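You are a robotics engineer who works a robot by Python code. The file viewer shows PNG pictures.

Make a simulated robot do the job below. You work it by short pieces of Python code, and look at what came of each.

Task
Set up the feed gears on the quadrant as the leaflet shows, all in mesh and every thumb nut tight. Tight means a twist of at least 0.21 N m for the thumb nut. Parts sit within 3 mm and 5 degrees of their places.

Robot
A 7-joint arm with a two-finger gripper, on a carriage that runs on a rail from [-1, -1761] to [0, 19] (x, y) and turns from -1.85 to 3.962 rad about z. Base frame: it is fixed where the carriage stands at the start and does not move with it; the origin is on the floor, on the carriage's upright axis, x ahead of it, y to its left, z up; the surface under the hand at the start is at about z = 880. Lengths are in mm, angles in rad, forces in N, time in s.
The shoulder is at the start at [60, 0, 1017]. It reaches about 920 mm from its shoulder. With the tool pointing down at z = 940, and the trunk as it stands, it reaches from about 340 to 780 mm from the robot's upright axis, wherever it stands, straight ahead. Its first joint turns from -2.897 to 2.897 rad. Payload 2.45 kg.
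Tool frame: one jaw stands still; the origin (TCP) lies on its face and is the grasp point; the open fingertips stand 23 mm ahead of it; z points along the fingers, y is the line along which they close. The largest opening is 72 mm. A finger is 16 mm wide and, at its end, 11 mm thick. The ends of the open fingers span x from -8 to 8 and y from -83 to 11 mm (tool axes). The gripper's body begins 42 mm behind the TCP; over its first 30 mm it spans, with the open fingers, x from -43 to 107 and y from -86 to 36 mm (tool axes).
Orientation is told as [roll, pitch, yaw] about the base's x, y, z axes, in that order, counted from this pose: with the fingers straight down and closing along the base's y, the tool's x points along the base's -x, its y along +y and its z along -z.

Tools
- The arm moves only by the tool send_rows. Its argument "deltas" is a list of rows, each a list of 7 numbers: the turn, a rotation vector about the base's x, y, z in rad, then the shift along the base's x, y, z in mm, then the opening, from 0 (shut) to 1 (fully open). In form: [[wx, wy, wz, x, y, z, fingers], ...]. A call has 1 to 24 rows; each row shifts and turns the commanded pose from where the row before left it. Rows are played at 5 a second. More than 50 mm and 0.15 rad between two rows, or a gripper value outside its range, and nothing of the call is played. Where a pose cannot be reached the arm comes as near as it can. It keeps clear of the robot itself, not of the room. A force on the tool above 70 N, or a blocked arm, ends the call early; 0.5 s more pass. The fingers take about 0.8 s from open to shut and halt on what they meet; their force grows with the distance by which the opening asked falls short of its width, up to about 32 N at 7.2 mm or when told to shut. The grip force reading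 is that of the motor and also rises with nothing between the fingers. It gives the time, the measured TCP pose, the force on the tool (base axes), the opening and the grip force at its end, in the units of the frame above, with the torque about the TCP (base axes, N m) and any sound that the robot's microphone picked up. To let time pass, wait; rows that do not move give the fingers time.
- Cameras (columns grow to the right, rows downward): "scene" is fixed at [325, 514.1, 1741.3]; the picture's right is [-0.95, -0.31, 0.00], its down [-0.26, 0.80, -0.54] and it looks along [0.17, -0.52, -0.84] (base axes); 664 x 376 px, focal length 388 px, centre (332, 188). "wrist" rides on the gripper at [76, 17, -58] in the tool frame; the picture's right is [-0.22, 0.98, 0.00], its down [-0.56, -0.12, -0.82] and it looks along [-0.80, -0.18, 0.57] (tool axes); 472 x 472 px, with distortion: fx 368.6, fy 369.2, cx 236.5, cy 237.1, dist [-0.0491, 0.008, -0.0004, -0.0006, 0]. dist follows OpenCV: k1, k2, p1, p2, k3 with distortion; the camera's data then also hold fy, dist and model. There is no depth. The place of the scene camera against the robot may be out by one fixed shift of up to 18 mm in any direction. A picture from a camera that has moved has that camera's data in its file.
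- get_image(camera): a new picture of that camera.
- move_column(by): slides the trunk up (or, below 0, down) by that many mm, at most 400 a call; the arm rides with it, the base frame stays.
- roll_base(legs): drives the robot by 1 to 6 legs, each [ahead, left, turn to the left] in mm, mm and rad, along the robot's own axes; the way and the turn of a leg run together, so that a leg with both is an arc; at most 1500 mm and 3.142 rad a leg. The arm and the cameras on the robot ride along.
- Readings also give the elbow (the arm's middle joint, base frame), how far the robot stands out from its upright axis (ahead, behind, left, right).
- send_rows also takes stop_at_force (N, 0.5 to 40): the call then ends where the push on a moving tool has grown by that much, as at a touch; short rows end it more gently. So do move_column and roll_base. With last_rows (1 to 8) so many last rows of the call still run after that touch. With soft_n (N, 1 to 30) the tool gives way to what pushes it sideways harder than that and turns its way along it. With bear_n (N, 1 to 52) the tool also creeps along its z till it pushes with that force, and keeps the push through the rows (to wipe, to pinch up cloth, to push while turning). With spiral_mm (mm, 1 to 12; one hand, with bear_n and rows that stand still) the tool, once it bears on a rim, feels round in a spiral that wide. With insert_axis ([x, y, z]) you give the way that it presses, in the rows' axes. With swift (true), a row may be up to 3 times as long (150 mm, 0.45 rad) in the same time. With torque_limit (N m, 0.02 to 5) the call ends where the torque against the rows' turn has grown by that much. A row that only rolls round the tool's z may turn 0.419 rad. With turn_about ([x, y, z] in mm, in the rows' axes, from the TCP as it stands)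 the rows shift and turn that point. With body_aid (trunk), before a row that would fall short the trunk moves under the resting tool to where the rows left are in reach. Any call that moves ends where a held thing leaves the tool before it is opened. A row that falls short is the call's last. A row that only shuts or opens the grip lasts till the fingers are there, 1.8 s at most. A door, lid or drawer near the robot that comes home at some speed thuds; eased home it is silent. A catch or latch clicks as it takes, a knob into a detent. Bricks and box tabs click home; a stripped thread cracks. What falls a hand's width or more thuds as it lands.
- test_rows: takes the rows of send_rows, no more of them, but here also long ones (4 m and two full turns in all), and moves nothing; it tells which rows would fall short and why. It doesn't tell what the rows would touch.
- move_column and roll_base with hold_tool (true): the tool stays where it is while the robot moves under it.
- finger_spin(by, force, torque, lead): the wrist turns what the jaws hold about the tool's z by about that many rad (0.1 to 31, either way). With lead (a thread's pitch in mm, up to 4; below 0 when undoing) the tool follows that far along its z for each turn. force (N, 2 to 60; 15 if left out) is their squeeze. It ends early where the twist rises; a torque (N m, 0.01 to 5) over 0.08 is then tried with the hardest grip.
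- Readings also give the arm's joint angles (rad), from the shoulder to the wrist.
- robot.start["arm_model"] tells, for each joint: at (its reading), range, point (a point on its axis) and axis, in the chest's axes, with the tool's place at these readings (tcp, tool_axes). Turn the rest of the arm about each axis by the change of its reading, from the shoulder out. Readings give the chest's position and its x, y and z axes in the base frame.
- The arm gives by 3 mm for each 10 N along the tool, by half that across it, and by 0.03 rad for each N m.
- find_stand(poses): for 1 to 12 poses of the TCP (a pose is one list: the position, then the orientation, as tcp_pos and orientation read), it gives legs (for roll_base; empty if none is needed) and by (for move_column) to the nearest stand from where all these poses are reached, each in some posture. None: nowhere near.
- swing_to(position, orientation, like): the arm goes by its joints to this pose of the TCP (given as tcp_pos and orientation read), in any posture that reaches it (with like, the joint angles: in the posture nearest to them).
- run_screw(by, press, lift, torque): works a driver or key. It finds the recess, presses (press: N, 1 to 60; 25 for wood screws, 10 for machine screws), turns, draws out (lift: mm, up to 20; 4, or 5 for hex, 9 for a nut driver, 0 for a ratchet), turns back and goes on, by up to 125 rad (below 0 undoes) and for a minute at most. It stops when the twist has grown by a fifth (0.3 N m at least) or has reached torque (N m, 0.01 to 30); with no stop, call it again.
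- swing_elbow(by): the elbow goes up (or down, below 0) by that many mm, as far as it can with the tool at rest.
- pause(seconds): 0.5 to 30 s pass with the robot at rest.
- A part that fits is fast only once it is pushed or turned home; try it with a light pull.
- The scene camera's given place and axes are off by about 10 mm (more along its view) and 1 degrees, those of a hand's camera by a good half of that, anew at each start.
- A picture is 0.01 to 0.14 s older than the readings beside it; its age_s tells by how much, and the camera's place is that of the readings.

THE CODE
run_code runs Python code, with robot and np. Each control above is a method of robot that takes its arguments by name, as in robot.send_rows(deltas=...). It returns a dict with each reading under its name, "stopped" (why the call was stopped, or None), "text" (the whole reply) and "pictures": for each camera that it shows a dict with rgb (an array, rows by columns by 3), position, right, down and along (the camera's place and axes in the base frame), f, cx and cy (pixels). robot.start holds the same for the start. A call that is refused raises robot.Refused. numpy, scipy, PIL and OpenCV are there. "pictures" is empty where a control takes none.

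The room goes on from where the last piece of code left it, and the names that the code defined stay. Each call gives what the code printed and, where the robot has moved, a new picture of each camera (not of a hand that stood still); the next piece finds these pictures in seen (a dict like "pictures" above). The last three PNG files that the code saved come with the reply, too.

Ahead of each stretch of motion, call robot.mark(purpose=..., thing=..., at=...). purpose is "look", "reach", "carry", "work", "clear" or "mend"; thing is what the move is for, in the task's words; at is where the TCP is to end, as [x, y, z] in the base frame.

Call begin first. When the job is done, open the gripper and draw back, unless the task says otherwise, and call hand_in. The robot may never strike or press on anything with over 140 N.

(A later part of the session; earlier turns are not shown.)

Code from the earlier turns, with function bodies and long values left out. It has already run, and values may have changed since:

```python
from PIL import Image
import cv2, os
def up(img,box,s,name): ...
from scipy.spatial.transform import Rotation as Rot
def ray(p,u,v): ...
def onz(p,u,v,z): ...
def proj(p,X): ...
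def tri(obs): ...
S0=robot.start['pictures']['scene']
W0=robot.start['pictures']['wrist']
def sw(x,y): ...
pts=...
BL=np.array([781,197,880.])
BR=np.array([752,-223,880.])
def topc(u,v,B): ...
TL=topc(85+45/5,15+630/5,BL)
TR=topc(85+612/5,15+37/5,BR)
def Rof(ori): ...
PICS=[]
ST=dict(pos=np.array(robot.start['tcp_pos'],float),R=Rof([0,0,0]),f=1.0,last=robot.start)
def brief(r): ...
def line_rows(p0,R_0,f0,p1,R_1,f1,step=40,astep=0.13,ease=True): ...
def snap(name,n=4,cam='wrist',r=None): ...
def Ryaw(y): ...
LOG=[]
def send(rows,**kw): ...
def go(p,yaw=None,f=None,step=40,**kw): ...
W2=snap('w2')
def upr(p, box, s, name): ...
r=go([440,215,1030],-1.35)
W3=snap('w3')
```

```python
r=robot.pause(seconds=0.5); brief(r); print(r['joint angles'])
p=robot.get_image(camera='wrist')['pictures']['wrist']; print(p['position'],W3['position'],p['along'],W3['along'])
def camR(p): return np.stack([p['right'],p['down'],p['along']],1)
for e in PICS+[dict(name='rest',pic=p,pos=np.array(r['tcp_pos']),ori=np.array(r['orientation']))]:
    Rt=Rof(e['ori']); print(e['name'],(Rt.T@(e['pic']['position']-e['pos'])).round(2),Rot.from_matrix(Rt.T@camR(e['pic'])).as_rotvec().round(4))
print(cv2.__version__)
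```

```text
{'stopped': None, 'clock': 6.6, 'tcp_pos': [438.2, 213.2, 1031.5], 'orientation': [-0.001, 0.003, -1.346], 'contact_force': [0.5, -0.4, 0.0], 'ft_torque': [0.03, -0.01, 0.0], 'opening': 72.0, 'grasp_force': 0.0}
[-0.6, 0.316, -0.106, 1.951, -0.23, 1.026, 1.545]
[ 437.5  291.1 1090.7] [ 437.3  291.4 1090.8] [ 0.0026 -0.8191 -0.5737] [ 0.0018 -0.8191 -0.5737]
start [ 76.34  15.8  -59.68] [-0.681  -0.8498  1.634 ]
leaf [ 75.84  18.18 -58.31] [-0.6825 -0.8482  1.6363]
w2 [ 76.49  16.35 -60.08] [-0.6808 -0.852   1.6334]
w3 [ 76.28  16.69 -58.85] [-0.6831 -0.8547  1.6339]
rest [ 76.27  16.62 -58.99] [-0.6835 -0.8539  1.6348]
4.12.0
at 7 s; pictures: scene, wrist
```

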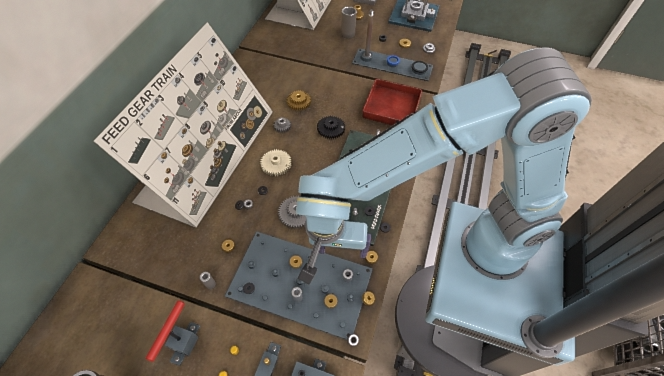

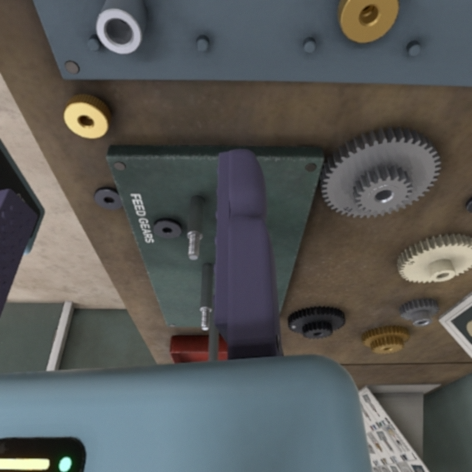

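```python
from scipy.optimize import least_squares
import matplotlib
K=np.array([[368.6,0,236.5],[0,369.2,237.1],[0,0,1]]);DIST=np.array(W0['dist'],float)
def ortho(M):
    U,_,Vt=np.linalg.svd(M); return U@Vt
Rtc0=Rot.from_matrix([Rof(e['ori']).T@ortho(camR(e['pic'])) for e in PICS]).mean().as_matrix()
ttc0=np.array([76.2,16.7,-58.9])
def mkcam(Rc,t): return dict(position=t,right=Rc[:,0],down=Rc[:,1],along=Rc[:,2],f=368.6,fy=369.2,cx=236.5,cy=237.1,dist=DIST)
def toolpose(p):
    Rt=ortho(camR(p))@Rtc0.T; return Rt,np.array(p['position'])-Rt@ttc0
HE=np.zeros(6)  # rotvec (tool axes), shift (tool axes)
def toolcam(he=None):
    he=HE if he is None else he
    return mkcam(Rot.from_rotvec(he[:3]).as_matrix()@Rtc0,ttc0+he[3:])
def cal(p,he=None,dp=None):
    he=HE if he is None else he
    Rt,t=toolpose(p)
    if dp is not None: Rt=Rot.from_rotvec(dp[:3]).as_matrix()@Rt; t=t+dp[3:]
    c=mkcam(Rt@Rot.from_rotvec(he[:3]).as_matrix()@Rtc0,t+Rt@(ttc0+he[3:]))
    c['rgb']=p.get('rgb'); return c
def undist(uv): return cv2.undistortPoints(np.asarray(uv,float).reshape(-1,1,2),K,DIST).reshape(-1,2)
def rays(c,xy): return xy[:,:1]*c['right']+xy[:,1:]*c['down']+c['along']
def onplane(c,xy,n,d):
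    D=rays(c,xy); t=(d-c['position']@n)/(D@n); return c['position']+D*t[:,None],t
GU,GV=np.meshgrid(np.arange(472.),np.arange(472.)); GXY=undist(np.stack([GU.ravel(),GV.ravel()],1))
def selfmask(op):
    m=np.full((472,472),255,np.uint8)
    cv2.fillPoly(m,[np.array([[0,368],[208,355],[212,146],[262,144],[275,230],[290,350],[345,352],[372,400],[375,472],[0,472]])],0)
    tc=toolcam(np.zeros(6))
    box=np.array([[x,y,z] for x in(-11,11) for y in(-op+3,-op-16) for z in(26,-25)])
    h=cv2.convexHull(proj(tc,box).astype(np.int32)); cv2.fillPoly(m,[h],0)
    return m
def gray(p): return cv2.cvtColor(p['rgb'],cv2.COLOR_RGB2GRAY).astype(np.float32)
def match(ei,ej,n,d,region,S=12,h=9,thr=.85,N=400):
    ci,cj=cal(ei['pic']),cal(ej['pic'])
    X,t=onplane(ci,GXY,n,d); uv=proj(cj,X).astype(np.float32)
    ok=(t>0)&region(X)&((X-cj['position'])@cj['along']>20)&(np.abs(((X-cj['position'])@cj['right'])/((X-cj['position'])@cj['along']))<.8)&(np.abs(((X-cj['position'])@cj['down'])/((X-cj['position'])@cj['along']))<.8)
    mx,my=uv[:,0].reshape(472,472),uv[:,1].reshape(472,472)
    gi=gray(ei['pic']);gj=cv2.remap(gray(ej['pic']),mx,my,cv2.INTER_CUBIC)
    mi=ei.get('mask',selfmask(ei['op'])); mj=cv2.remap(ej.get('mask',selfmask(ej['op'])),mx,my,cv2.INTER_NEAREST)
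    m=((mi>0)&(mj>0)&ok.reshape(472,472)).astype(np.uint8)
    m=cv2.erode(m,np.ones((2*h+3,2*h+3),np.uint8)); b=h+S+1; m[:b]=0;m[-b:]=0;m[:,:b]=0;m[:,-b:]=0
    if m.sum()<50: return np.zeros((0,4))
    hp=lambda g: cv2.GaussianBlur(g,(0,0),.8)-cv2.GaussianBlur(g,(0,0),5)
    gi,gj=hp(gi),hp(gj)
    cs=cv2.goodFeaturesToTrack(gi,N,1e-4,9,mask=m,blockSize=7)
    out=[]
    for c in ([] if cs is None else cs[:,0].astype(int)):
        u,v=c; T=gi[v-h:v+h+1,u-h:u+h+1]; I=gj[v-h-S:v+h+S+1,u-h-S:u+h+S+1]
        C=cv2.matchTemplate(I,T,cv2.TM_CCOEFF_NORMED); y,x=np.unravel_index(C.argmax(),C.shape)
        if C[y,x]<thr or x in(0,2*S) or y in(0,2*S): continue
        g=np.array([C[y,x+1]-C[y,x-1],C[y+1,x]-C[y-1,x]])/2
        hxy=(C[y+1,x+1]+C[y-1,x-1]-C[y+1,x-1]-C[y-1,x+1])/4
        H=np.array([[C[y,x+1]+C[y,x-1]-2*C[y,x],hxy],[hxy,C[y+1,x]+C[y-1,x]-2*C[y,x]]])
        if np.linalg.eigvalsh(H).max()>-.04: continue
        s=-np.linalg.solve(H,g)
        if np.abs(s).max()>1: continue
        q=np.array([[u+x-S+s[0],v+y-S+s[1]]])
        Xq,_=onplane(ci,undist(q),n,d); out.append([u,v,*proj(cj,Xq)[0]])
    return np.array(out).reshape(-1,4)
nl=np.cross(BR-BL,TL-BL);nl/=np.linalg.norm(nl)
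EZ=np.array([0,0,1.])
def inbox(X,x0,x1,y0,y1): return (X[:,0]>x0)&(X[:,0]<x1)&(X[:,1]>y0)&(X[:,1]<y1)
PL={'table':[EZ,880.,lambda X:inbox(X,300,750,-400,420)&~inbox(X,345,512,-225,113)&~inbox(X,333,636,162,337)],
    'quad':[EZ,888.,lambda X:inbox(X,345,512,-225,113)],'blue':[EZ,884.,lambda X:inbox(X,333,636,162,337)],
    'leaf':[nl,nl@BL,lambda X:(X[:,2]>880)&(X[:,2]<1145)&(X[:,1]>-225)&(X[:,1]<190)]}
MT={}
def matchall(pairs,**kw):
    for i,j in pairs:
        for k,(n,d,reg) in PL.items():
            m=match(PICS[i],PICS[j],n,d,reg,**kw)
            if len(m): MT[i,j,k]=m
            elif (i,j,k) in MT: del MT[i,j,k]
matchall([(i,j) for i in range(4) for j in range(4) if i!=j],thr=.75)
print({k:len(v) for k,v in MT.items()})
```

```text
Traceback (most recent call last):
  File "code10", line 3, in <module>
    import matplotlib
ModuleNotFoundError: No module named 'matplotlib'
at 7 s; pictures: none, as the robot has not moved
```

```python
K=np.array([[368.6,0,236.5],[0,369.2,237.1],[0,0,1]]);DIST=np.array(W0['dist'],float)
def ortho(M):
    U,_,Vt=np.linalg.svd(M); return U@Vt
Rtc0=Rot.from_matrix([Rof(e['ori']).T@ortho(camR(e['pic'])) for e in PICS]).mean().as_matrix()
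ttc0=np.array([76.2,16.7,-58.9])
def mkcam(Rc,t): return dict(position=t,right=Rc[:,0],down=Rc[:,1],along=Rc[:,2],f=368.6,fy=369.2,cx=236.5,cy=237.1,dist=DIST)
def toolpose(p):
    Rt=ortho(camR(p))@Rtc0.T; return Rt,np.array(p['position'])-Rt@ttc0
HE=np.zeros(6)  # rotvec (tool axes), shift (tool axes)
def toolcam(he=None):
    he=HE if he is None else he
    return mkcam(Rot.from_rotvec(he[:3]).as_matrix()@Rtc0,ttc0+he[3:])
def cal(p,he=None,dp=None):
    he=HE if he is None else he
    Rt,t=toolpose(p)
    if dp is not None: Rt=Rot.from_rotvec(dp[:3]).as_matrix()@Rt; t=t+dp[3:]
    c=mkcam(Rt@Rot.from_rotvec(he[:3]).as_matrix()@Rtc0,t+Rt@(ttc0+he[3:]))
    c['rgb']=p.get('rgb'); return c
def undist(uv): return cv2.undistortPoints(np.asarray(uv,float).reshape(-1,1,2),K,DIST).reshape(-1,2)
def rays(c,xy): return xy[:,:1]*c['right']+xy[:,1:]*c['down']+c['along']
def onplane(c,xy,n,d):
    D=rays(c,xy); t=(d-c['position']@n)/(D@n); return c['position']+D*t[:,None],t
GU,GV=np.meshgrid(np.arange(472.),np.arange(472.)); GXY=undist(np.stack([GU.ravel(),GV.ravel()],1))
def selfmask(op):
    m=np.full((472,472),255,np.uint8)
    cv2.fillPoly(m,[np.array([[0,368],[208,355],[212,146],[262,144],[275,230],[290,350],[345,352],[372,400],[375,472],[0,472]])],0)
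    tc=toolcam(np.zeros(6))
    box=np.array([[x,y,z] for x in(-11,11) for y in(-op+3,-op-16) for z in(26,-25)])
    h=cv2.convexHull(proj(tc,box).astype(np.int32)); cv2.fillPoly(m,[h],0)
    return m
def gray(p): return cv2.cvtColor(p['rgb'],cv2.COLOR_RGB2GRAY).astype(np.float32)
def match(ei,ej,n,d,region,S=12,h=9,thr=.85,N=400):
    ci,cj=cal(ei['pic']),cal(ej['pic'])
    X,t=onplane(ci,GXY,n,d); uv=proj(cj,X).astype(np.float32)
    Y=X-cj['position']; zz=Y@cj['along']
    ok=(t>0)&region(X)&(zz>20)&(np.abs(Y@cj['right']/zz)<.8)&(np.abs(Y@cj['down']/zz)<.8)
    if ok.sum()<500: return np.zeros((0,4))
    mx,my=uv[:,0].reshape(472,472),uv[:,1].reshape(472,472)
    gi=gray(ei['pic']);gj=cv2.remap(gray(ej['pic']),mx,my,cv2.INTER_CUBIC)
    mi=ei.get('mask',selfmask(ei['op'])); mj=cv2.remap(ej.get('mask',selfmask(ej['op'])),mx,my,cv2.INTER_NEAREST)
    m=((mi>0)&(mj>0)).astype(np.uint8)
    m=cv2.erode(m,np.ones((2*h+3,2*h+3),np.uint8))*ok.reshape(472,472).astype(np.uint8); b=h+S+1; m[:b]=0;m[-b:]=0;m[:,:b]=0;m[:,-b:]=0
    if m.sum()<50: return np.zeros((0,4))
    hp=lambda g: cv2.GaussianBlur(g,(0,0),.8)-cv2.GaussianBlur(g,(0,0),5)
    gi,gj=hp(gi),hp(gj)
    cs=cv2.goodFeaturesToTrack(gi,N,1e-4,9,mask=m,blockSize=7)
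    out=[]
    for c in ([] if cs is None else cs[:,0].astype(int)):
        u,v=c; T=gi[v-h:v+h+1,u-h:u+h+1]; I=gj[v-h-S:v+h+S+1,u-h-S:u+h+S+1]
        C=cv2.matchTemplate(I,T,cv2.TM_CCOEFF_NORMED); y,x=np.unravel_index(C.argmax(),C.shape)
        if C[y,x]<thr or x in(0,2*S) or y in(0,2*S): continue
        g=np.array([C[y,x+1]-C[y,x-1],C[y+1,x]-C[y-1,x]])/2
        hxy=(C[y+1,x+1]+C[y-1,x-1]-C[y+1,x-1]-C[y-1,x+1])/4
        H=np.array([[C[y,x+1]+C[y,x-1]-2*C[y,x],hxy],[hxy,C[y+1,x]+C[y-1,x]-2*C[y,x]]])
        if np.linalg.eigvalsh(H).max()>-.04: continue
        s=-np.linalg.solve(H,g)
        if np.abs(s).max()>1: continue
        q=np.array([[u+x-S+s[0],v+y-S+s[1]]])
        Xq,_=onplane(ci,undist(q),n,d); out.append([u,v,*proj(cj,Xq)[0]])
    return np.array(out).reshape(-1,4)
nl=np.cross(BR-BL,TL-BL);nl/=np.linalg.norm(nl)
EZ=np.array([0,0,1.])
def inbox(X,x0,x1,y0,y1): return (X[:,0]>x0)&(X[:,0]<x1)&(X[:,1]>y0)&(X[:,1]<y1)
PL={'table':[EZ,880.,lambda X:inbox(X,300,750,-400,420)&~inbox(X,345,512,-225,113)&~inbox(X,333,636,162,337)],
    'quad':[EZ,888.,lambda X:inbox(X,345,512,-225,113)],'blue':[EZ,884.,lambda X:inbox(X,333,636,162,337)],
    'leaf':[nl,nl@BL,lambda X:(X[:,2]>880)&(X[:,2]<1145)&(X[:,1]>-225)&(X[:,1]<190)]}
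MT={}
def matchall(pairs,**kw):
    for i,j in pairs:
        for k,(n,d,reg) in PL.items():
            m=match(PICS[i],PICS[j],n,d,reg,**kw)
            if len(m): MT[i,j,k]=m
            elif (i,j,k) in MT: del MT[i,j,k]
matchall([(i,j) for i in range(4) for j in range(4) if i!=j],thr=.75)
print({k:len(v) for k,v in MT.items()})
def ba(sp=.5,sr=.002,verbose=True):
    n=len(PICS); keys=list(MT); U={k:undist(MT[k][:,:2]) for k in keys}
    def unpack(x):
        he=x[:6]; nn=PL['leaf'][0]+x[9]*np.array([0,1,0])+x[10]*np.array([.47,0,.88]); nn/=np.linalg.norm(nn)
        c0=np.array([830,0,1000.]); c0=c0-PL['leaf'][0]*(PL['leaf'][0]@c0-PL['leaf'][1])
        pl={'table':(EZ,x[6]),'quad':(EZ,x[7]),'blue':(EZ,x[8]),'leaf':(nn,nn@c0+x[11])}
        return he,pl,x[12:].reshape(n,6)
    def res(x,parts=False):
        he,pl,dp=unpack(x); cs=[cal(PICS[i]['pic'],he,dp[i]) for i in range(n)]; out={}
        for k in keys:
            X,_=onplane(cs[k[0]],U[k],*pl[k[2]]); out[k]=(proj(cs[k[1]],X)-MT[k][:,2:])
        if parts: return out
        e=np.concatenate([out[k] for k in keys]); s=np.sum(e**2,1)/.4**2+1e-12
        e=e/.4*np.sqrt(np.log1p(s)/s)[:,None]*.6
        return np.concatenate([e.ravel(),he[:3]/.01,he[3:]/4,(dp[:,:3]/sr).ravel(),(dp[:,3:]/sp).ravel(),[(x[6]-880)/3,(x[7]-888)/5,(x[8]-884)/5]])
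    x0=np.r_[HE,PL['table'][1],PL['quad'][1],PL['blue'][1],0,0,0,np.zeros(6*n)]
    xs=np.r_[[.002]*3,[1]*6,.002,.002,1,np.tile([.002]*3+[1]*3,n)]
    s=least_squares(res,x0,x_scale=xs,max_nfev=60)
    he,pl,dp=unpack(s.x); sd=np.sqrt(np.diag(np.linalg.pinv(s.jac.T@s.jac)))
    if verbose:
        print('he',he.round(4),'sd',sd[:6].round(4)); print('planes',s.x[6:12].round(3),sd[6:9].round(2))
        for i in range(n): print(PICS[i]['name'],dp[i,:3].round(4),dp[i,3:].round(2))
        o=res(s.x,True); print({k:(len(v),int((np.linalg.norm(v,axis=1)<1).sum())) for k,v in o.items() if len(v)>5})
    return he,pl,dp
he,pl,dp=ba()
```

```text
{(0, 1, 'table'): 10, (0, 1, 'leaf'): 80, (0, 2, 'table'): 54, (0, 2, 'leaf'): 7, (0, 3, 'table'): 2, (0, 3, 'leaf'): 1, (1, 0, 'table'): 37, (1, 0, 'leaf'): 98, (1, 2, 'table'): 2, (1, 2, 'leaf'): 128, (2, 0, 'table'): 25, (2, 0, 'leaf'): 5, (2, 1, 'leaf'): 72, (2, 3, 'table'): 148, (2, 3, 'quad'): 16, (3, 0, 'table'): 10, (3, 2, 'table'): 140, (3, 2, 'quad'): 14}
he [-6.0000e-03 -1.4000e-03 -2.0000e-02  3.7204e+00  1.5866e+00 -2.7271e+00] sd [1.5000e-03 1.7000e-03 2.4000e-03 9.7020e-01 9.6690e-01 2.2397e+00]
planes [ 8.80266e+02  8.82374e+02  8.84000e+02 -2.00000e-02  2.80000e-02
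 -4.52000e-01] [2.17 2.23 5.  ]
start [ 0.0023 -0.003   0.    ] [0.26 0.12 0.41]
leaf [-0.0008  0.0012  0.0006] [-0.57  0.08  0.64]
w2 [ 0.0007  0.0012 -0.0007] [ 0.37 -0.74 -0.03]
w3 [0.0002 0.001  0.0008] [-0.05  0.53 -0.97]
{(0, 1, 'table'): (10, 3), (0, 1, 'leaf'): (80, 80), (0, 2, 'table'): (54, 53), (0, 2, 'leaf'): (7, 7), (1, 0, 'table'): (37, 28), (1, 0, 'leaf'): (98, 98), (1, 2, 'leaf'): (128, 128), (2, 0, 'table'): (25, 16), (2, 1, 'leaf'): (72, 72), (2, 3, 'table'): (148, 33), (2, 3, 'quad'): (16, 16), (3, 0, 'table'): (10, 0), (3, 2, 'table'): (140, 38), (3, 2, 'quad'): (14, 14)}
at 7 s; pictures: none, as the robot has not moved
```

```python
np.set_printoptions(suppress=True,linewidth=160)
def ba(sp=.5,sr=.002,verbose=True,scales=(4,1.2,.4),idx=None):
    n=len(PICS); keys=list(MT); U={k:undist(MT[k][:,:2]) for k in keys}
    def unpack(x):
        he=x[:6]; nn=PL['leaf'][0]+x[9]*np.array([0,1,0])+x[10]*np.array([.47,0,.88]); nn/=np.linalg.norm(nn)
        c0=np.array([830,0,1000.]); c0=c0-PL['leaf'][0]*(PL['leaf'][0]@c0-PL['leaf'][1])
        pl={'table':(EZ,x[6]),'quad':(EZ,x[7]),'blue':(EZ,x[8]),'leaf':(nn,nn@c0+x[11])}
        return he,pl,x[12:].reshape(n,6)
    def res(x,sc=.4,parts=False):
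        he,pl,dp=unpack(x); cs=[cal(PICS[i]['pic'],he,dp[i]) for i in range(n)]; out={}
        for k in keys:
            X,_=onplane(cs[k[0]],U[k],*pl[k[2]]); out[k]=(proj(cs[k[1]],X)-MT[k][:,2:])
        if parts: return out
        e=np.concatenate([out[k] for k in keys]); s=np.sum(e**2,1)/sc**2+1e-12
        e=e/.4*np.sqrt(np.log1p(s)/s)[:,None]*.6
        return np.concatenate([e.ravel(),he[:3]/.01,he[3:]/4,(dp[:,:3]/sr).ravel(),(dp[:,3:]/sp).ravel(),[(x[6]-880)/3,(x[7]-888)/5,(x[8]-884)/5]])
    x=np.r_[HE,PL['table'][1],PL['quad'][1],PL['blue'][1],0,0,0,np.zeros(6*n)]
    xs=np.r_[[.002]*3,[1]*6,.002,.002,1,np.tile([.002]*3+[1]*3,n)]
    for sc in scales:
        s=least_squares(res,x,x_scale=xs,max_nfev=25,args=(sc,)); x=s.x
    he,pl,dp=unpack(s.x); sd=np.sqrt(np.diag(np.linalg.pinv(s.jac.T@s.jac)))
    if verbose:
        print('cost',round(s.cost,1),'he',he.round(4),'sd',sd[:6].round(4)); print('planes',s.x[6:12].round(3),sd[6:9].round(2))
        for i in range(n): print(PICS[i]['name'],dp[i,:3].round(4),dp[i,3:].round(2))
        o=res(s.x,parts=True); print({k:(len(v),int((np.linalg.norm(v,axis=1)<1).sum())) for k,v in o.items() if len(v)>5})
    return he,pl,dp
he,pl,dp=ba()
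he,pl,dp=ba(sp=.1,sr=.0003)
```

```text
cost 192.1 he [-0.0069 -0.0017 -0.0164  6.2797  3.3547 -1.7118] sd [0.0015 0.0016 0.0024 0.9472 0.9226 2.2316]
planes [877.757 891.382 884.     -0.017   0.028  -0.58 ] [2.17 2.2  5.  ]
start [ 0.0021 -0.0021  0.0004] [-0.1   0.02  0.34]
leaf [-0.0008  0.0004  0.0014] [0.05 0.19 0.31]
w2 [ 0.0004  0.0012 -0.0007] [-0.29 -0.48 -0.66]
w3 [ 0.0004  0.0006 -0.0004] [0.33 0.27 0.04]
{(0, 1, 'table'): (10, 3), (0, 1, 'leaf'): (80, 80), (0, 2, 'table'): (54, 53), (0, 2, 'leaf'): (7, 7), (1, 0, 'table'): (37, 28), (1, 0, 'leaf'): (98, 98), (1, 2, 'leaf'): (128, 128), (2, 0, 'table'): (25, 16), (2, 1, 'leaf'): (72, 72), (2, 3, 'table'): (148, 85), (2, 3, 'quad'): (16, 16), (3, 0, 'table'): (10, 8), (3, 2, 'table'): (140, 65), (3, 2, 'quad'): (14, 14)}
cost 230.0 he [-0.0107  0.0014 -0.0156  6.2627  0.7791 -3.1046] sd [0.0006 0.0007 0.0006 0.2777 0.3509 2.1733]
planes [876.933 890.037 884.     -0.016   0.028  -0.546] [2.16 2.19 5.  ]
start [ 0.0005 -0.0005 -0.0001] [-0.01  0.03  0.17]
leaf [ 0.0002 -0.0002  0.    ] [0.04 0.04 0.08]
w2 [-0.0002  0.0008 -0.0003] [-0.13 -0.14 -0.18]
w3 [0.0003 0.     0.0003] [ 0.1   0.06 -0.07]
{(0, 1, 'table'): (10, 3), (0, 1, 'leaf'): (80, 80), (0, 2, 'table'): (54, 52), (0, 2, 'leaf'): (7, 7), (1, 0, 'table'): (37, 28), (1, 0, 'leaf'): (98, 98), (1, 2, 'leaf'): (128, 128), (2, 0, 'table'): (25, 12), (2, 1, 'leaf'): (72, 72), (2, 3, 'table'): (148, 86), (2, 3, 'quad'): (16, 16), (3, 0, 'table'): (10, 7), (3, 2, 'table'): (140, 65), (3, 2, 'quad'): (14, 14)}
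at 7 s; pictures: none, as the robot has not moved
```

```python
from PIL import ImageDraw
OBJ=[(690,-287,40),(705,-183,35),(566,-218,52),(670,-50,50),(560,82,58),(681,221,24),(694,104,32),(667,48,16),(347,143,24),(335,56,16),(678,316,40),(329,240,24),(336,335,22)]
def free(X):
    ok=np.ones(len(X),bool)
    for x,y,rr in OBJ: ok&=np.hypot(X[:,0]-x,X[:,1]-y)>rr+8
    return ok
PL['table'][2]=lambda X:inbox(X,305,745,-400,420)&~inbox(X,335,522,-255,125)&~inbox(X,325,644,154,345)&free(X)
PL['quad'][1]=891.; PL['table'][1]=879.
HE=np.array([-.008,-.001,-.016,6,2,-1.7])
MT={}
matchall([(i,j) for i in range(4) for j in range(4) if i!=j],thr=.7,S=8,N=800)
he,pl,dp=ba()
def overlay(p,box,s,name,curves=(),pts=(),gain=1.0):
    x0,y0,x1,y1=[int(v) for v in box]
    x0=max(x0,0);y0=max(y0,0);x1=min(x1,472);y1=min(y1,472)
    a=np.clip(p['rgb'][y0:y1,x0:x1].astype(float)*gain,0,255).astype(np.uint8)
    im=Image.fromarray(a[::-1,::-1].copy()).resize(((x1-x0)*s,(y1-y0)*s),Image.BICUBIC); d=ImageDraw.Draw(im)
    f=lambda q:((x1-.5-q[0])*s,(y1-.5-q[1])*s)
    for c,col in curves: d.line([f(q) for q in c],fill=col,width=1)
    for q,col in pts:
        x,y=f(q); d.line([x-5,y,x+5,y],fill=col); d.line([x,y-5,x,y+5],fill=col)
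    for u in range((x0//10+1)*10,x1,10):
        d.line([f((u,y1-.5)),f((u,y1-.5-6/s))],fill='yellow'); 
        if s>=4 or u%20==0: d.text((f((u,0))[0]-8,8),str(u),fill='yellow')
    for v in range((y0//10+1)*10,y1,10):
        d.line([f((x1-.5,v)),f((x1-.5-6/s,v))],fill='yellow')
        if s>=4 or v%20==0: d.text((8,f((0,v))[1]-5),str(v),fill='yellow')
    if name: im.save(name)
    return im
def fingers(he,op,col):
    tc=toolcam(he); out=[]
    for y in(0,-op): out.append((proj(tc,[[8,y,-10],[8,y,23],[-8,y,23],[-8,y,-10]]),col))
    out.append((proj(tc,[[8,0,23],[8,11,23],[8,11,10]]),col))
    return out
cv=fingers(np.zeros(6),72,'red')+fingers(he,72,'lime')
overlay(W2,(190,130,290,250),8,'a.png',cv,gain=1.6); overlay(W2,(0,170,80,300),8,'b.png',cv,gain=1.6)
```

```text
cost 63.2 he [-0.0065 -0.0022 -0.0167  6.1444  3.5761 -1.4644] sd [0.0013 0.0015 0.0023 0.9139 0.8829 2.2237]
planes [877.804 891.623 884.     -0.017   0.028  -0.723] [2.17 2.2  5.  ]
start [ 0.002  -0.0023  0.0004] [-0.12  0.01  0.38]
leaf [-0.0013  0.0006  0.0012] [0.08 0.23 0.32]
w2 [ 0.0005  0.0011 -0.0006] [-0.33 -0.54 -0.72]
w3 [ 0.0004  0.0001 -0.0004] [0.37 0.3  0.04]
{(0, 1, 'leaf'): (79, 79), (0, 2, 'table'): (90, 90), (0, 2, 'leaf'): (6, 6), (0, 3, 'table'): (58, 58), (1, 0, 'table'): (29, 28), (1, 0, 'leaf'): (110, 110), (1, 2, 'table'): (9, 9), (1, 2, 'leaf'): (127, 127), (1, 3, 'table'): (8, 8), (2, 0, 'table'): (25, 21), (2, 0, 'leaf'): (7, 7), (2, 1, 'leaf'): (76, 76), (2, 3, 'table'): (91, 80), (2, 3, 'quad'): (14, 14), (3, 0, 'table'): (12, 9), (3, 2, 'table'): (70, 57), (3, 2, 'quad'): (11, 11)}
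at 7 s; pictures: a.png, b.png
```

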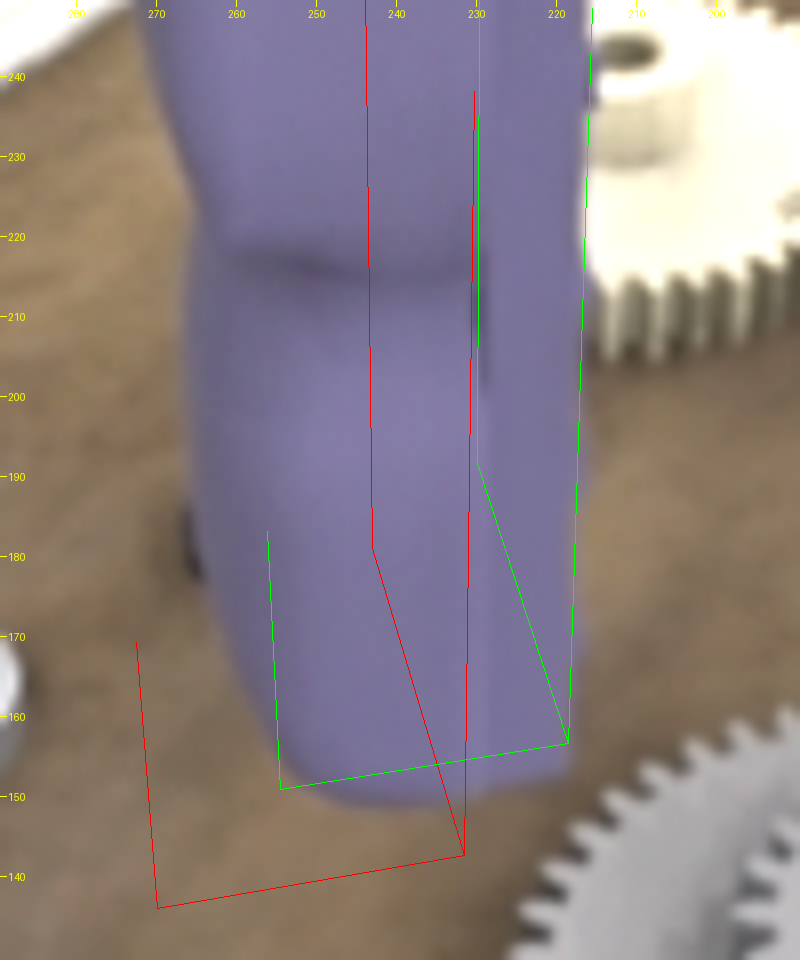

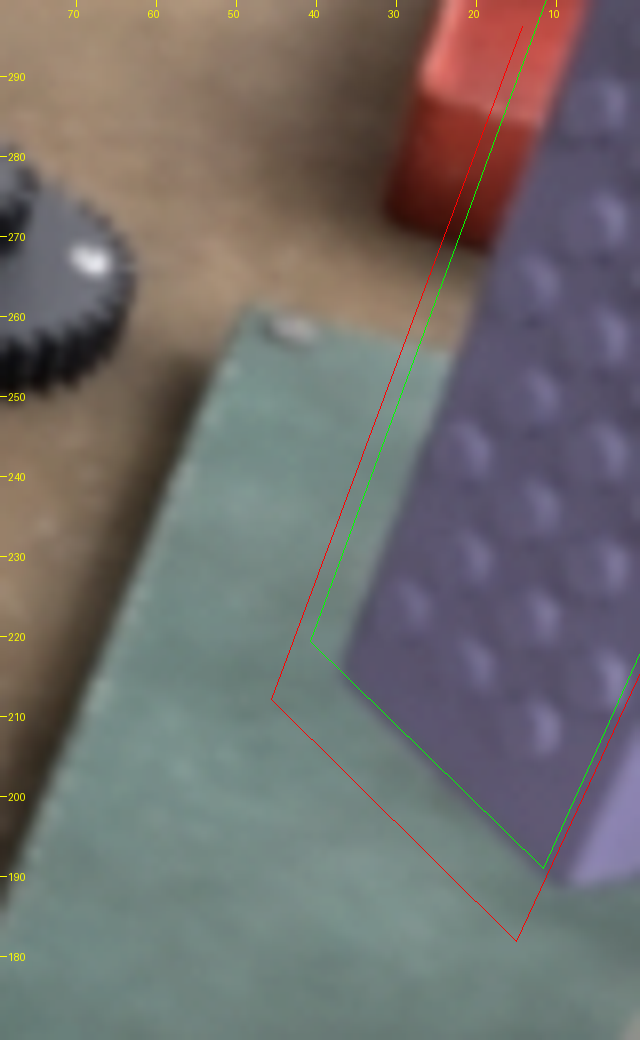

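```python
FP=np.array([[8,0,23],[8,-72,23],[-8,-72,23.]]);FU=np.array([[218.6,153.],[9.5,188.8],[36.8,216.3]])
DP={}
def ba(sp=.5,sr=.002,verbose=True,scales=(1.5,.4),sf=1.5):
    n=len(PICS); keys=list(MT); U={k:undist(MT[k][:,:2]) for k in keys}
    def unpack(x):
        he=x[:6]; nn=PL['leaf'][0]+x[9]*np.array([0,1,0])+x[10]*np.array([.47,0,.88]); nn/=np.linalg.norm(nn)
        c0=np.array([830,0,1000.]); c0=c0-PL['leaf'][0]*(PL['leaf'][0]@c0-PL['leaf'][1])
        pl={'table':(EZ,x[6]),'quad':(EZ,x[7]),'blue':(EZ,x[8]),'leaf':(nn,nn@c0+x[11])}
        return he,pl,x[12:].reshape(n,6)
    def res(x,sc=.4,parts=False):
        he,pl,dp=unpack(x); cs=[cal(PICS[i]['pic'],he,dp[i]) for i in range(n)]; out={}
        for k in keys:
            X,_=onplane(cs[k[0]],U[k],*pl[k[2]]); out[k]=(proj(cs[k[1]],X)-MT[k][:,2:])
        if parts: return out
        e=np.concatenate([out[k] for k in keys]); s=np.sum(e**2,1)/sc**2+1e-12
        e=e/.4*np.sqrt(np.log1p(s)/s)[:,None]*.6
        return np.concatenate([e.ravel(),he[:3]/.015,he[3:]/5,(dp[:,:3]/sr).ravel(),(dp[:,3:]/sp).ravel(),[(x[6]-880)/3,(x[7]-892)/5,(x[8]-884)/5],(proj(toolcam(he),FP)-FU).ravel()/sf])
    x=np.r_[HE,PL['table'][1],PL['quad'][1],PL['blue'][1],0,0,0,np.zeros(6*n)]
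    xs=np.r_[[.002]*3,[1]*6,.002,.002,1,np.tile([.002]*3+[1]*3,n)]
    for sc in scales:
        s=least_squares(res,x,x_scale=xs,max_nfev=20,args=(sc,)); x=s.x
    he,pl,dp=unpack(s.x); sd=np.sqrt(np.diag(np.linalg.pinv(s.jac.T@s.jac)))
    if verbose:
        print('cost',round(s.cost,1),'he',he.round(4),'sd',sd[:6].round(4)); print('planes',s.x[6:12].round(3),sd[6:9].round(2),'finger res',(proj(toolcam(he),FP)-FU).round(1).ravel())
        for i in range(n): print(PICS[i]['name'],dp[i,:3].round(4),dp[i,3:].round(2))
        o=res(s.x,parts=True); e=np.linalg.norm(np.concatenate(list(o.values())),axis=1); print(len(e),(e<1).mean(),np.median(e))
    return he,pl,dp
def adopt(he,pl,dp):
    global HE
    HE=he.copy()
    for k in pl: PL[k][0],PL[k][1]=pl[k]
    for i,e in enumerate(PICS): e['dp']=dp[i]
he,pl,dp=ba(); adopt(he,pl,dp)
def C(i): 
    e=PICS[i] if isinstance(i,int) else [q for q in PICS if q['name']==i][-1]
    return cal(e['pic'],dp=e.get('dp'))
upr2=lambda p,box,s,name,gain=1.0: overlay(p,box,s,name,gain=gain)
upr2(W3,(50,0,160,150),7,'a.png'); upr2(W3,(140,180,230,350),7,'b.png',1.3)
up(S0['rgb'],(335,120,395,235),9,'c.png')
```

```text
cost 63.4 he [-0.0063 -0.0021 -0.0187  5.0547  3.4229 -1.5869] sd [0.0013 0.0015 0.0019 0.4858 0.5197 0.5822]
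planes [878.236 892.019 884.     -0.019   0.028  -1.057] [0.79 0.92 5.  ] finger res [-1.   0.5 -0.2 -0.7  1.9  0.6]
start [ 0.0016 -0.0026  0.    ] [ 0.11 -0.06  0.31]
leaf [-0.0015  0.001   0.0009] [-0.13  0.13  0.3 ]
w2 [ 0.0005  0.0012 -0.0007] [-0.59 -0.48 -0.67]
w3 [ 0.0004 -0.0002 -0.0004] [0.6  0.4  0.11]
834 0.9616306954436451 0.13622771385055168
at 7 s; pictures: a.png, b.png, c.png
```

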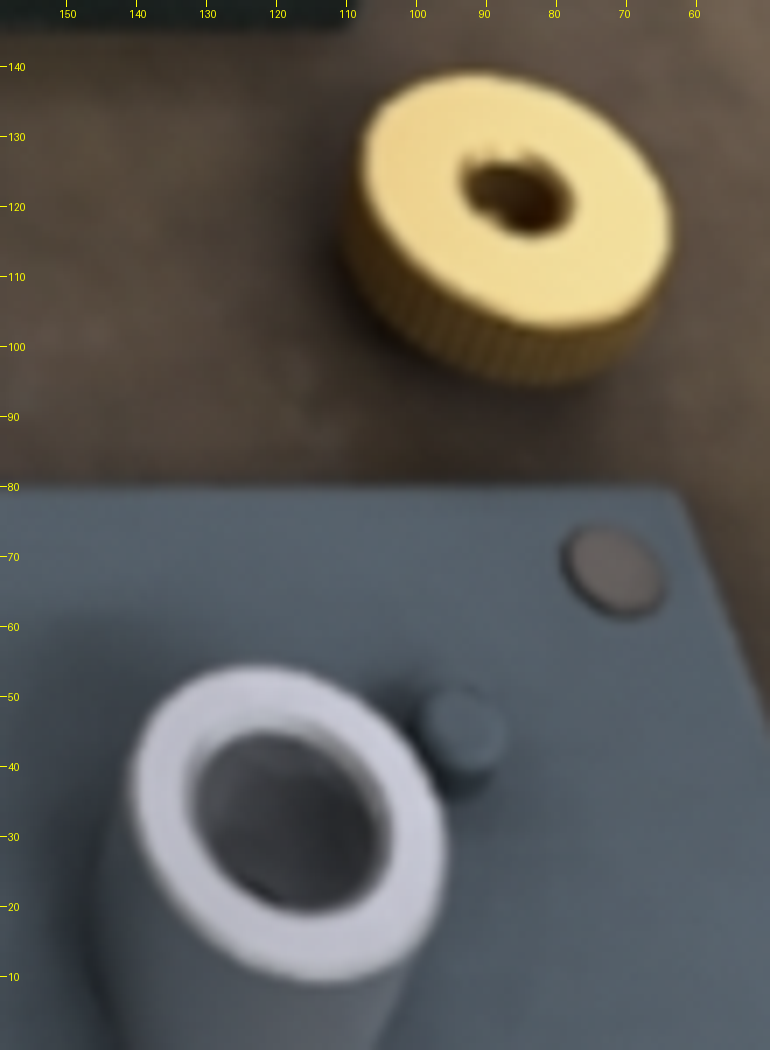

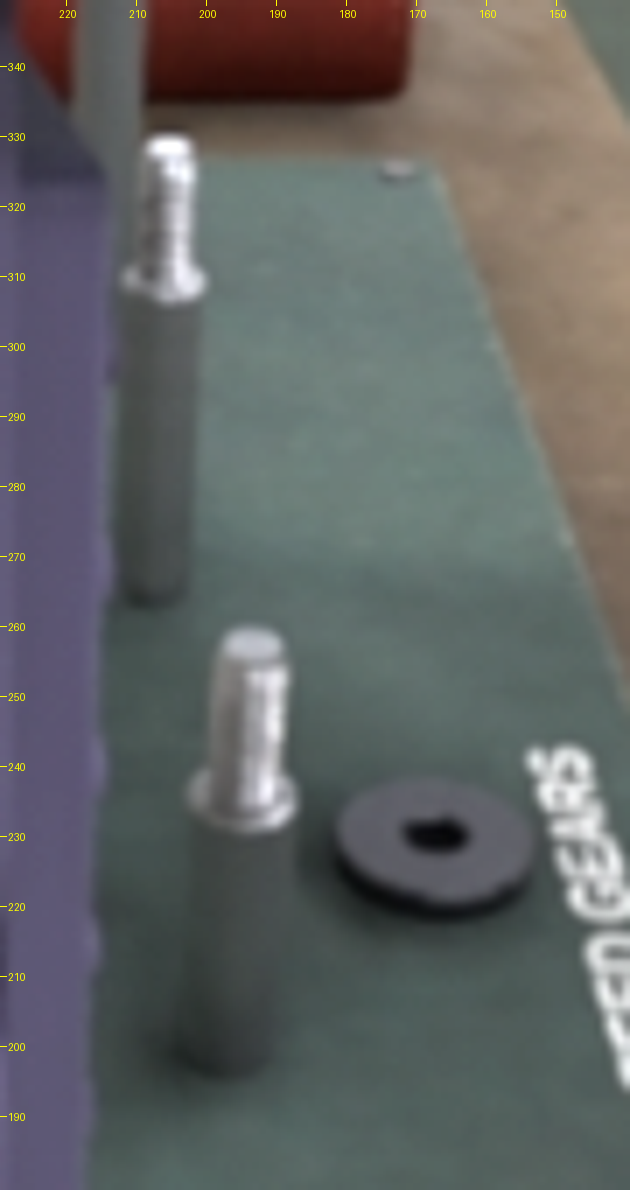

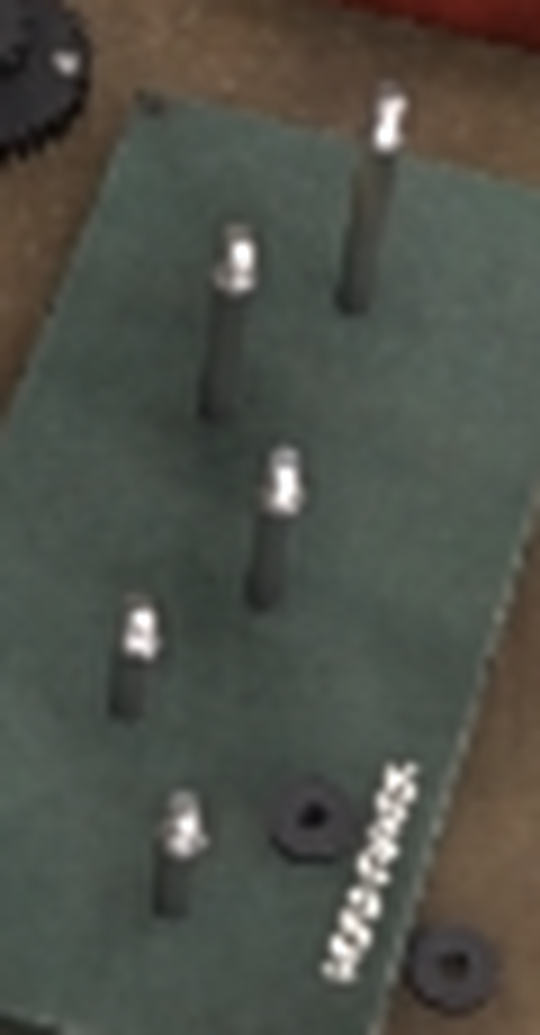

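```python
from scipy.ndimage import map_coordinates, gaussian_filter1d
def circ(c,r,n=72,a0=0,a1=2*np.pi,tilt=(0,0)):
    a=np.linspace(a0,a1,n); P=np.stack([r*np.cos(a),r*np.sin(a),0*a],1)
    if tilt[0] or tilt[1]: P=Rot.from_rotvec([tilt[0],tilt[1],0]).apply(P)
    return np.asarray(c,float)+P
def edges(cam,P,w=4,pol=0,mask=None,minc=2.,ch=None):
    uv=proj(cam,P); t=np.gradient(uv,axis=0); t/=np.linalg.norm(t,axis=1)[:,None]
    nr=np.stack([t[:,1],-t[:,0]],1)
    if np.mean(np.sum(nr*(uv-uv.mean(0)),1))<0: nr=-nr
    s=np.arange(-w-2,w+2.01,.25); Q=uv[:,None]+nr[:,None]*s[None,:,None]
    img=cam['rgb'].astype(float)
    g=img.mean(2) if ch is None else img@np.array(ch)
    pr=map_coordinates(g,[Q[...,1],Q[...,0]],order=3,mode='nearest')
    d=gaussian_filter1d(pr,2,axis=1,order=1)*4
    d=np.abs(d) if pol==0 else -pol*d   # pol=+1: bright inside
    d[:,:8]=0;d[:,-8:]=0
    k=d.argmax(1); i=np.arange(len(k)); k=np.clip(k,1,len(s)-2)
    den=d[i,k-1]+d[i,k+1]-2*d[i,k]; off=np.where(den<0,.5*(d[i,k-1]-d[i,k+1])/np.where(den<0,den,-1),0)
    E=uv+nr*(s[k]+.25*off)[:,None]
    H,Wd=g.shape
    ok=(d[i,k]>minc)&(k>8)&(k<len(s)-9)&(E[:,0]>1)&(E[:,1]>1)&(E[:,0]<Wd-2)&(E[:,1]<H-2)
    if mask is not None: ok&=mask[np.clip(E[:,1].round().astype(int),0,H-1),np.clip(E[:,0].round().astype(int),0,Wd-1)]>0
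    return E,nr,ok
def fitcirc(cams,x0,free='xyz',pol=0,ws=(5,3,2),masks=None,arc=(0,2*np.pi),ch=None,minc=2.,verbose=True):
    names='xyzrab'; x=np.r_[np.array(x0,float),0,0][:6]; fi=[names.index(c) for c in free]
    masks=masks or [None]*len(cams)
    for w in ws:
        Es=[edges(c,circ(x[:3],x[3],72,*arc,tilt=x[4:]),w,pol,m,minc,ch) for c,m in zip(cams,masks)]
        def res(v):
            y=x.copy();y[fi]=v
            return np.concatenate([np.sum((proj(c,circ(y[:3],y[3],72,*arc,tilt=y[4:]))-E)*nr,1)[ok] for c,(E,nr,ok) in zip(cams,Es)])
        s=least_squares(res,x[fi],loss='cauchy',f_scale=.3*w/2); x[fi]=s.x
    if verbose: print('circle',x.round(2),'n',len(s.fun),'med res',np.median(np.abs(s.fun)).round(2))
    return x
c3=C('w3')
p=onz(c3,118,32,906); print(p)
for rr in(8.5,9): fitcirc([c3],[*p,rr],'xyz',pol=1)
def vert(cam,uvb,uvt,zb):
    b=onz(cam,*uvb,zb); o,d=ray(cam,*uvt); t=((b-o)[:2]@d[:2])/(d[:2]@d[:2]); return b,o+t*d
print('stud1',vert(c3,(197.3,200.5),(193.6,257.3),892), vert(c3,(197.3,200.5),(195,235.5),892)[1])
print('stud3',vert(c3,(207.6,265.7),(205.4,328.3),892), vert(c3,(207.6,265.7),(206.2,309.5),892)[1])
# scene camera against wrist pictures
def scene_matches(e,plane):
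    ci=cal(e['pic'],dp=e.get('dp')); n,d,reg=PL[plane]; sc=SC
    gu,gv=np.meshgrid(np.arange(664.),np.arange(376.)); xy=np.stack([(gu.ravel()-332)/387.5,(gv.ravel()-188)/387.5],1)
    X,t=onplane(sc,xy,n,d); Y=X-ci['position']; zz=Y@ci['along']
    uv=proj(ci,X).astype(np.float32); ok=(reg(X)&(zz>20)&(np.abs(Y@ci['right']/zz)<.7)&(np.abs(Y@ci['down']/zz)<.7)).reshape(376,664)
    mx,my=uv[:,0].reshape(376,664),uv[:,1].reshape(376,664)
    gj=cv2.remap(cv2.GaussianBlur(gray(e['pic']),(0,0),1.2),mx,my,cv2.INTER_LINEAR); mj=cv2.remap(selfmask(e['op']),mx,my,cv2.INTER_NEAREST)
    h,S=7,7; m=cv2.erode((mj>0).astype(np.uint8),np.ones((2*h+1,2*h+1),np.uint8))*ok.astype(np.uint8); b=h+S+1; m[:b]=0;m[-b:]=0;m[:,:b]=0;m[:,-b:]=0
    if m.sum()<20: return []
    hp=lambda g: cv2.GaussianBlur(g,(0,0),.7)-cv2.GaussianBlur(g,(0,0),4)
    gi,gj=hp(gray(S0)),hp(gj); out=[]
    cs=cv2.goodFeaturesToTrack(gj,60,1e-3,7,mask=m,blockSize=5)
    for u,v in ([] if cs is None else cs[:,0].astype(int)):
        Cc=cv2.matchTemplate(gi[v-h-S:v+h+S+1,u-h-S:u+h+S+1],gj[v-h:v+h+1,u-h:u+h+1],cv2.TM_CCOEFF_NORMED); y,x=np.unravel_index(Cc.argmax(),Cc.shape)
        if Cc[y,x]<.75 or x in(0,2*S) or y in(0,2*S): continue
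        dx=.5*(Cc[y,x-1]-Cc[y,x+1])/(Cc[y,x-1]+Cc[y,x+1]-2*Cc[y,x]);dy=.5*(Cc[y-1,x]-Cc[y+1,x])/(Cc[y-1,x]+Cc[y+1,x]-2*Cc[y,x])
        out.append([*X[v*664+u],u+x-S+dx,v+y-S+dy])
    return out
def scam(v):
    Rm=Rot.from_rotvec(v[:3]).as_matrix()@ortho(camR(S0)); return dict(position=S0['position']+v[3:],right=Rm[:,0],down=Rm[:,1],along=Rm[:,2],f=387.5,cx=332.,cy=188.,rgb=S0['rgb'])
SV=np.zeros(6); SC=scam(SV); PL['blue'][1]=883.
for it in range(2):
    M=np.array(sum([scene_matches(e,k) for e in PICS for k in PL],[]))
    s=least_squares(lambda v:np.r_[(proj(scam(v),M[:,:3])-M[:,3:]).ravel(),v[:3]/.02*.3,v[3:]/12*.3],SV,loss='cauchy',f_scale=.5); SV=s.x; SC=scam(SV)
    print(len(M),SV.round(4),np.median(np.abs(s.fun)))
print(tri([(SC,*sw(631,816)),(c3,118,32)]))
def sc9(x,y): return (335+x/9-.445,120+y/9-.445)
for k,(b,t) in enumerate([((171,905),(183,800)),((125,708),(141,603)),((263,598),(285,455)),((216,408),(240,232)),((352,303),(392,90))]): print(k+1,[q.round(1) for q in vert(SC,sc9(*b),sc9(*t),892)])
for k,(x,y,z) in pts.items(): print(k,onz(SC,*sw(x,y),z-1).round(0),end='; ')
```

```text
[384.37439265 207.44722498 906.        ]
circle [396.87 227.37 947.96   8.5    0.     0.  ] n 72 med res 0.17
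circle [394.32 223.24 939.46   9.     0.     0.  ] n 72 med res 0.17
stud1 (array([413.70965508,  63.5773306 , 892.        ]), array([414.00485362,  63.5443401 , 947.36279838])) [413.89149873  63.55691908 927.52933869]
stud3 (array([417.69837307, -42.41879438, 892.        ]), array([418.23326037, -42.45327716, 961.61593184])) [418.22775888 -42.4529311  942.17200706]
305 [-0.0037  0.0131  0.0192  3.0702  2.7832  0.9114] 0.17241443897268027
304 [-0.0034  0.0132  0.0193  2.9172  2.7853  1.4185] 0.09805271532989934
(array([385.14789709, 208.68892508, 908.58413965]), [0.0, 0.0])
1 [array([413.9,  65.6, 892. ]), array([414.2,  65.7, 950.1])]
2 [array([445.1,   9.2, 892. ]), array([443.5,   8.8, 947.3])]
3 [array([418.4, -40. , 892. ]), array([418.3, -40. , 963.8])]
4 [array([ 451.2, -101.2,  892. ]), array([ 450.4, -101.3,  976. ])]
5 [array([ 423.2, -153.7,  892. ]), array([ 422. , -153.8,  990.6])]
brass gear [ 697. -280.  904.]; small grey [ 709. -175.  899.]; black [ 569. -213.  904.]; cream [671. -43. 899.]; grey [560.  86. 904.]; washer a [667.  55. 882.]; washer b [705. 115. 882.]; sp a [681. 108. 894.]; nut a [678. 228. 889.]; sp long [674. 323. 929.]; washer c [586. 306. 889.]; nut b [510. 214. 894.]; sp b [476. 287. 919.]; nut c [403. 274. 894.]; sp c [386. 205. 899.]; nut d [326. 239. 889.]; nut e [346. 142. 889.]; sp d [331. 334. 889.]; washer d [386.  25. 889.]; washer e [335.  54. 882.]; stud1 [415.  64. 887.]; stud2 [445.   7. 887.]; stud3 [418. -42. 887.]; stud4 [ 451. -102.  887.]; stud5 [ 422. -157.  887.]; q1 [508. 111. 887.]; q2 [350. 108. 887.]; q3 [ 352. -221.  887.]; q4 [ 511. -218.  887.]; b1 [629. 171. 885.]; b2 [337. 168. 885.]; b3 [628. 339. 885.]; edge1 [295. 362. 879.]; edge2 [ 300. -468.  879.];
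at 7 s; pictures: none, as the robot has not moved
```

```python
def ydir(yaw): return np.array([-np.sin(yaw),np.cos(yaw),0])
def xdir(yaw): return np.array([-np.cos(yaw),-np.sin(yaw),0])
OFF=np.zeros(3)   # measured minus commanded TCP
def look(name,n=3):
    global OFF,CAM,TP,TR
    p=snap(name,n); TR,TP=toolpose(p); OFF=TP-ST['pos']; CAM=cal(p); PICS[-1]['cmd']=ST['pos'].copy()
    print(name,'tcp(cam)',TP.round(2),'off',OFF.round(2),'tilt',Rot.from_matrix(TR@ST['R'].T).as_rotvec().round(4))
    return CAM
OFF=toolpose(W3)[1]-ST['pos']; print(OFF)
yaw=-1.35
tgt=np.array([385.1,208.7,955])+ydir(yaw)*14
robot.mark(purpose='reach',thing='middle-length spacer',at=[397,211,918])
r=go(tgt-OFF,yaw,34/72,step=30); brief(r)
c=look('spc')
x=fitcirc([c,C('w3')],[385.1,208.7,908.6,10.8],'xyzr',pol=1,masks=[selfmask(34),None],ws=(7,4,2))
overlay(c,(100,0,300,200),5,'a.png',[(proj(c,circ(x[:3],x[3])),'lime')])
```

```text
[-2.24614798 -1.60376833  1.89544886]
{'stopped': None, 'clock': 7.8, 'tcp_pos': [398.6, 213.1, 954.2], 'orientation': [-0.001, 0.001, -1.346], 'contact_force': [-0.5, 0.7, 0.1], 'ft_torque': [-0.01, 0.05, -0.01], 'opening': 34.3, 'grasp_force': 0.0}
spc tcp(cam) [399.84 210.41 953.71] off [-1.17 -2.96  0.6 ] tilt [-0.0014  0.0005  0.0035]
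circle [386.75 210.34 912.35  10.56   0.     0.  ] n 142 med res 0.57
at 8 s; pictures: scene, wrist, a.png
```

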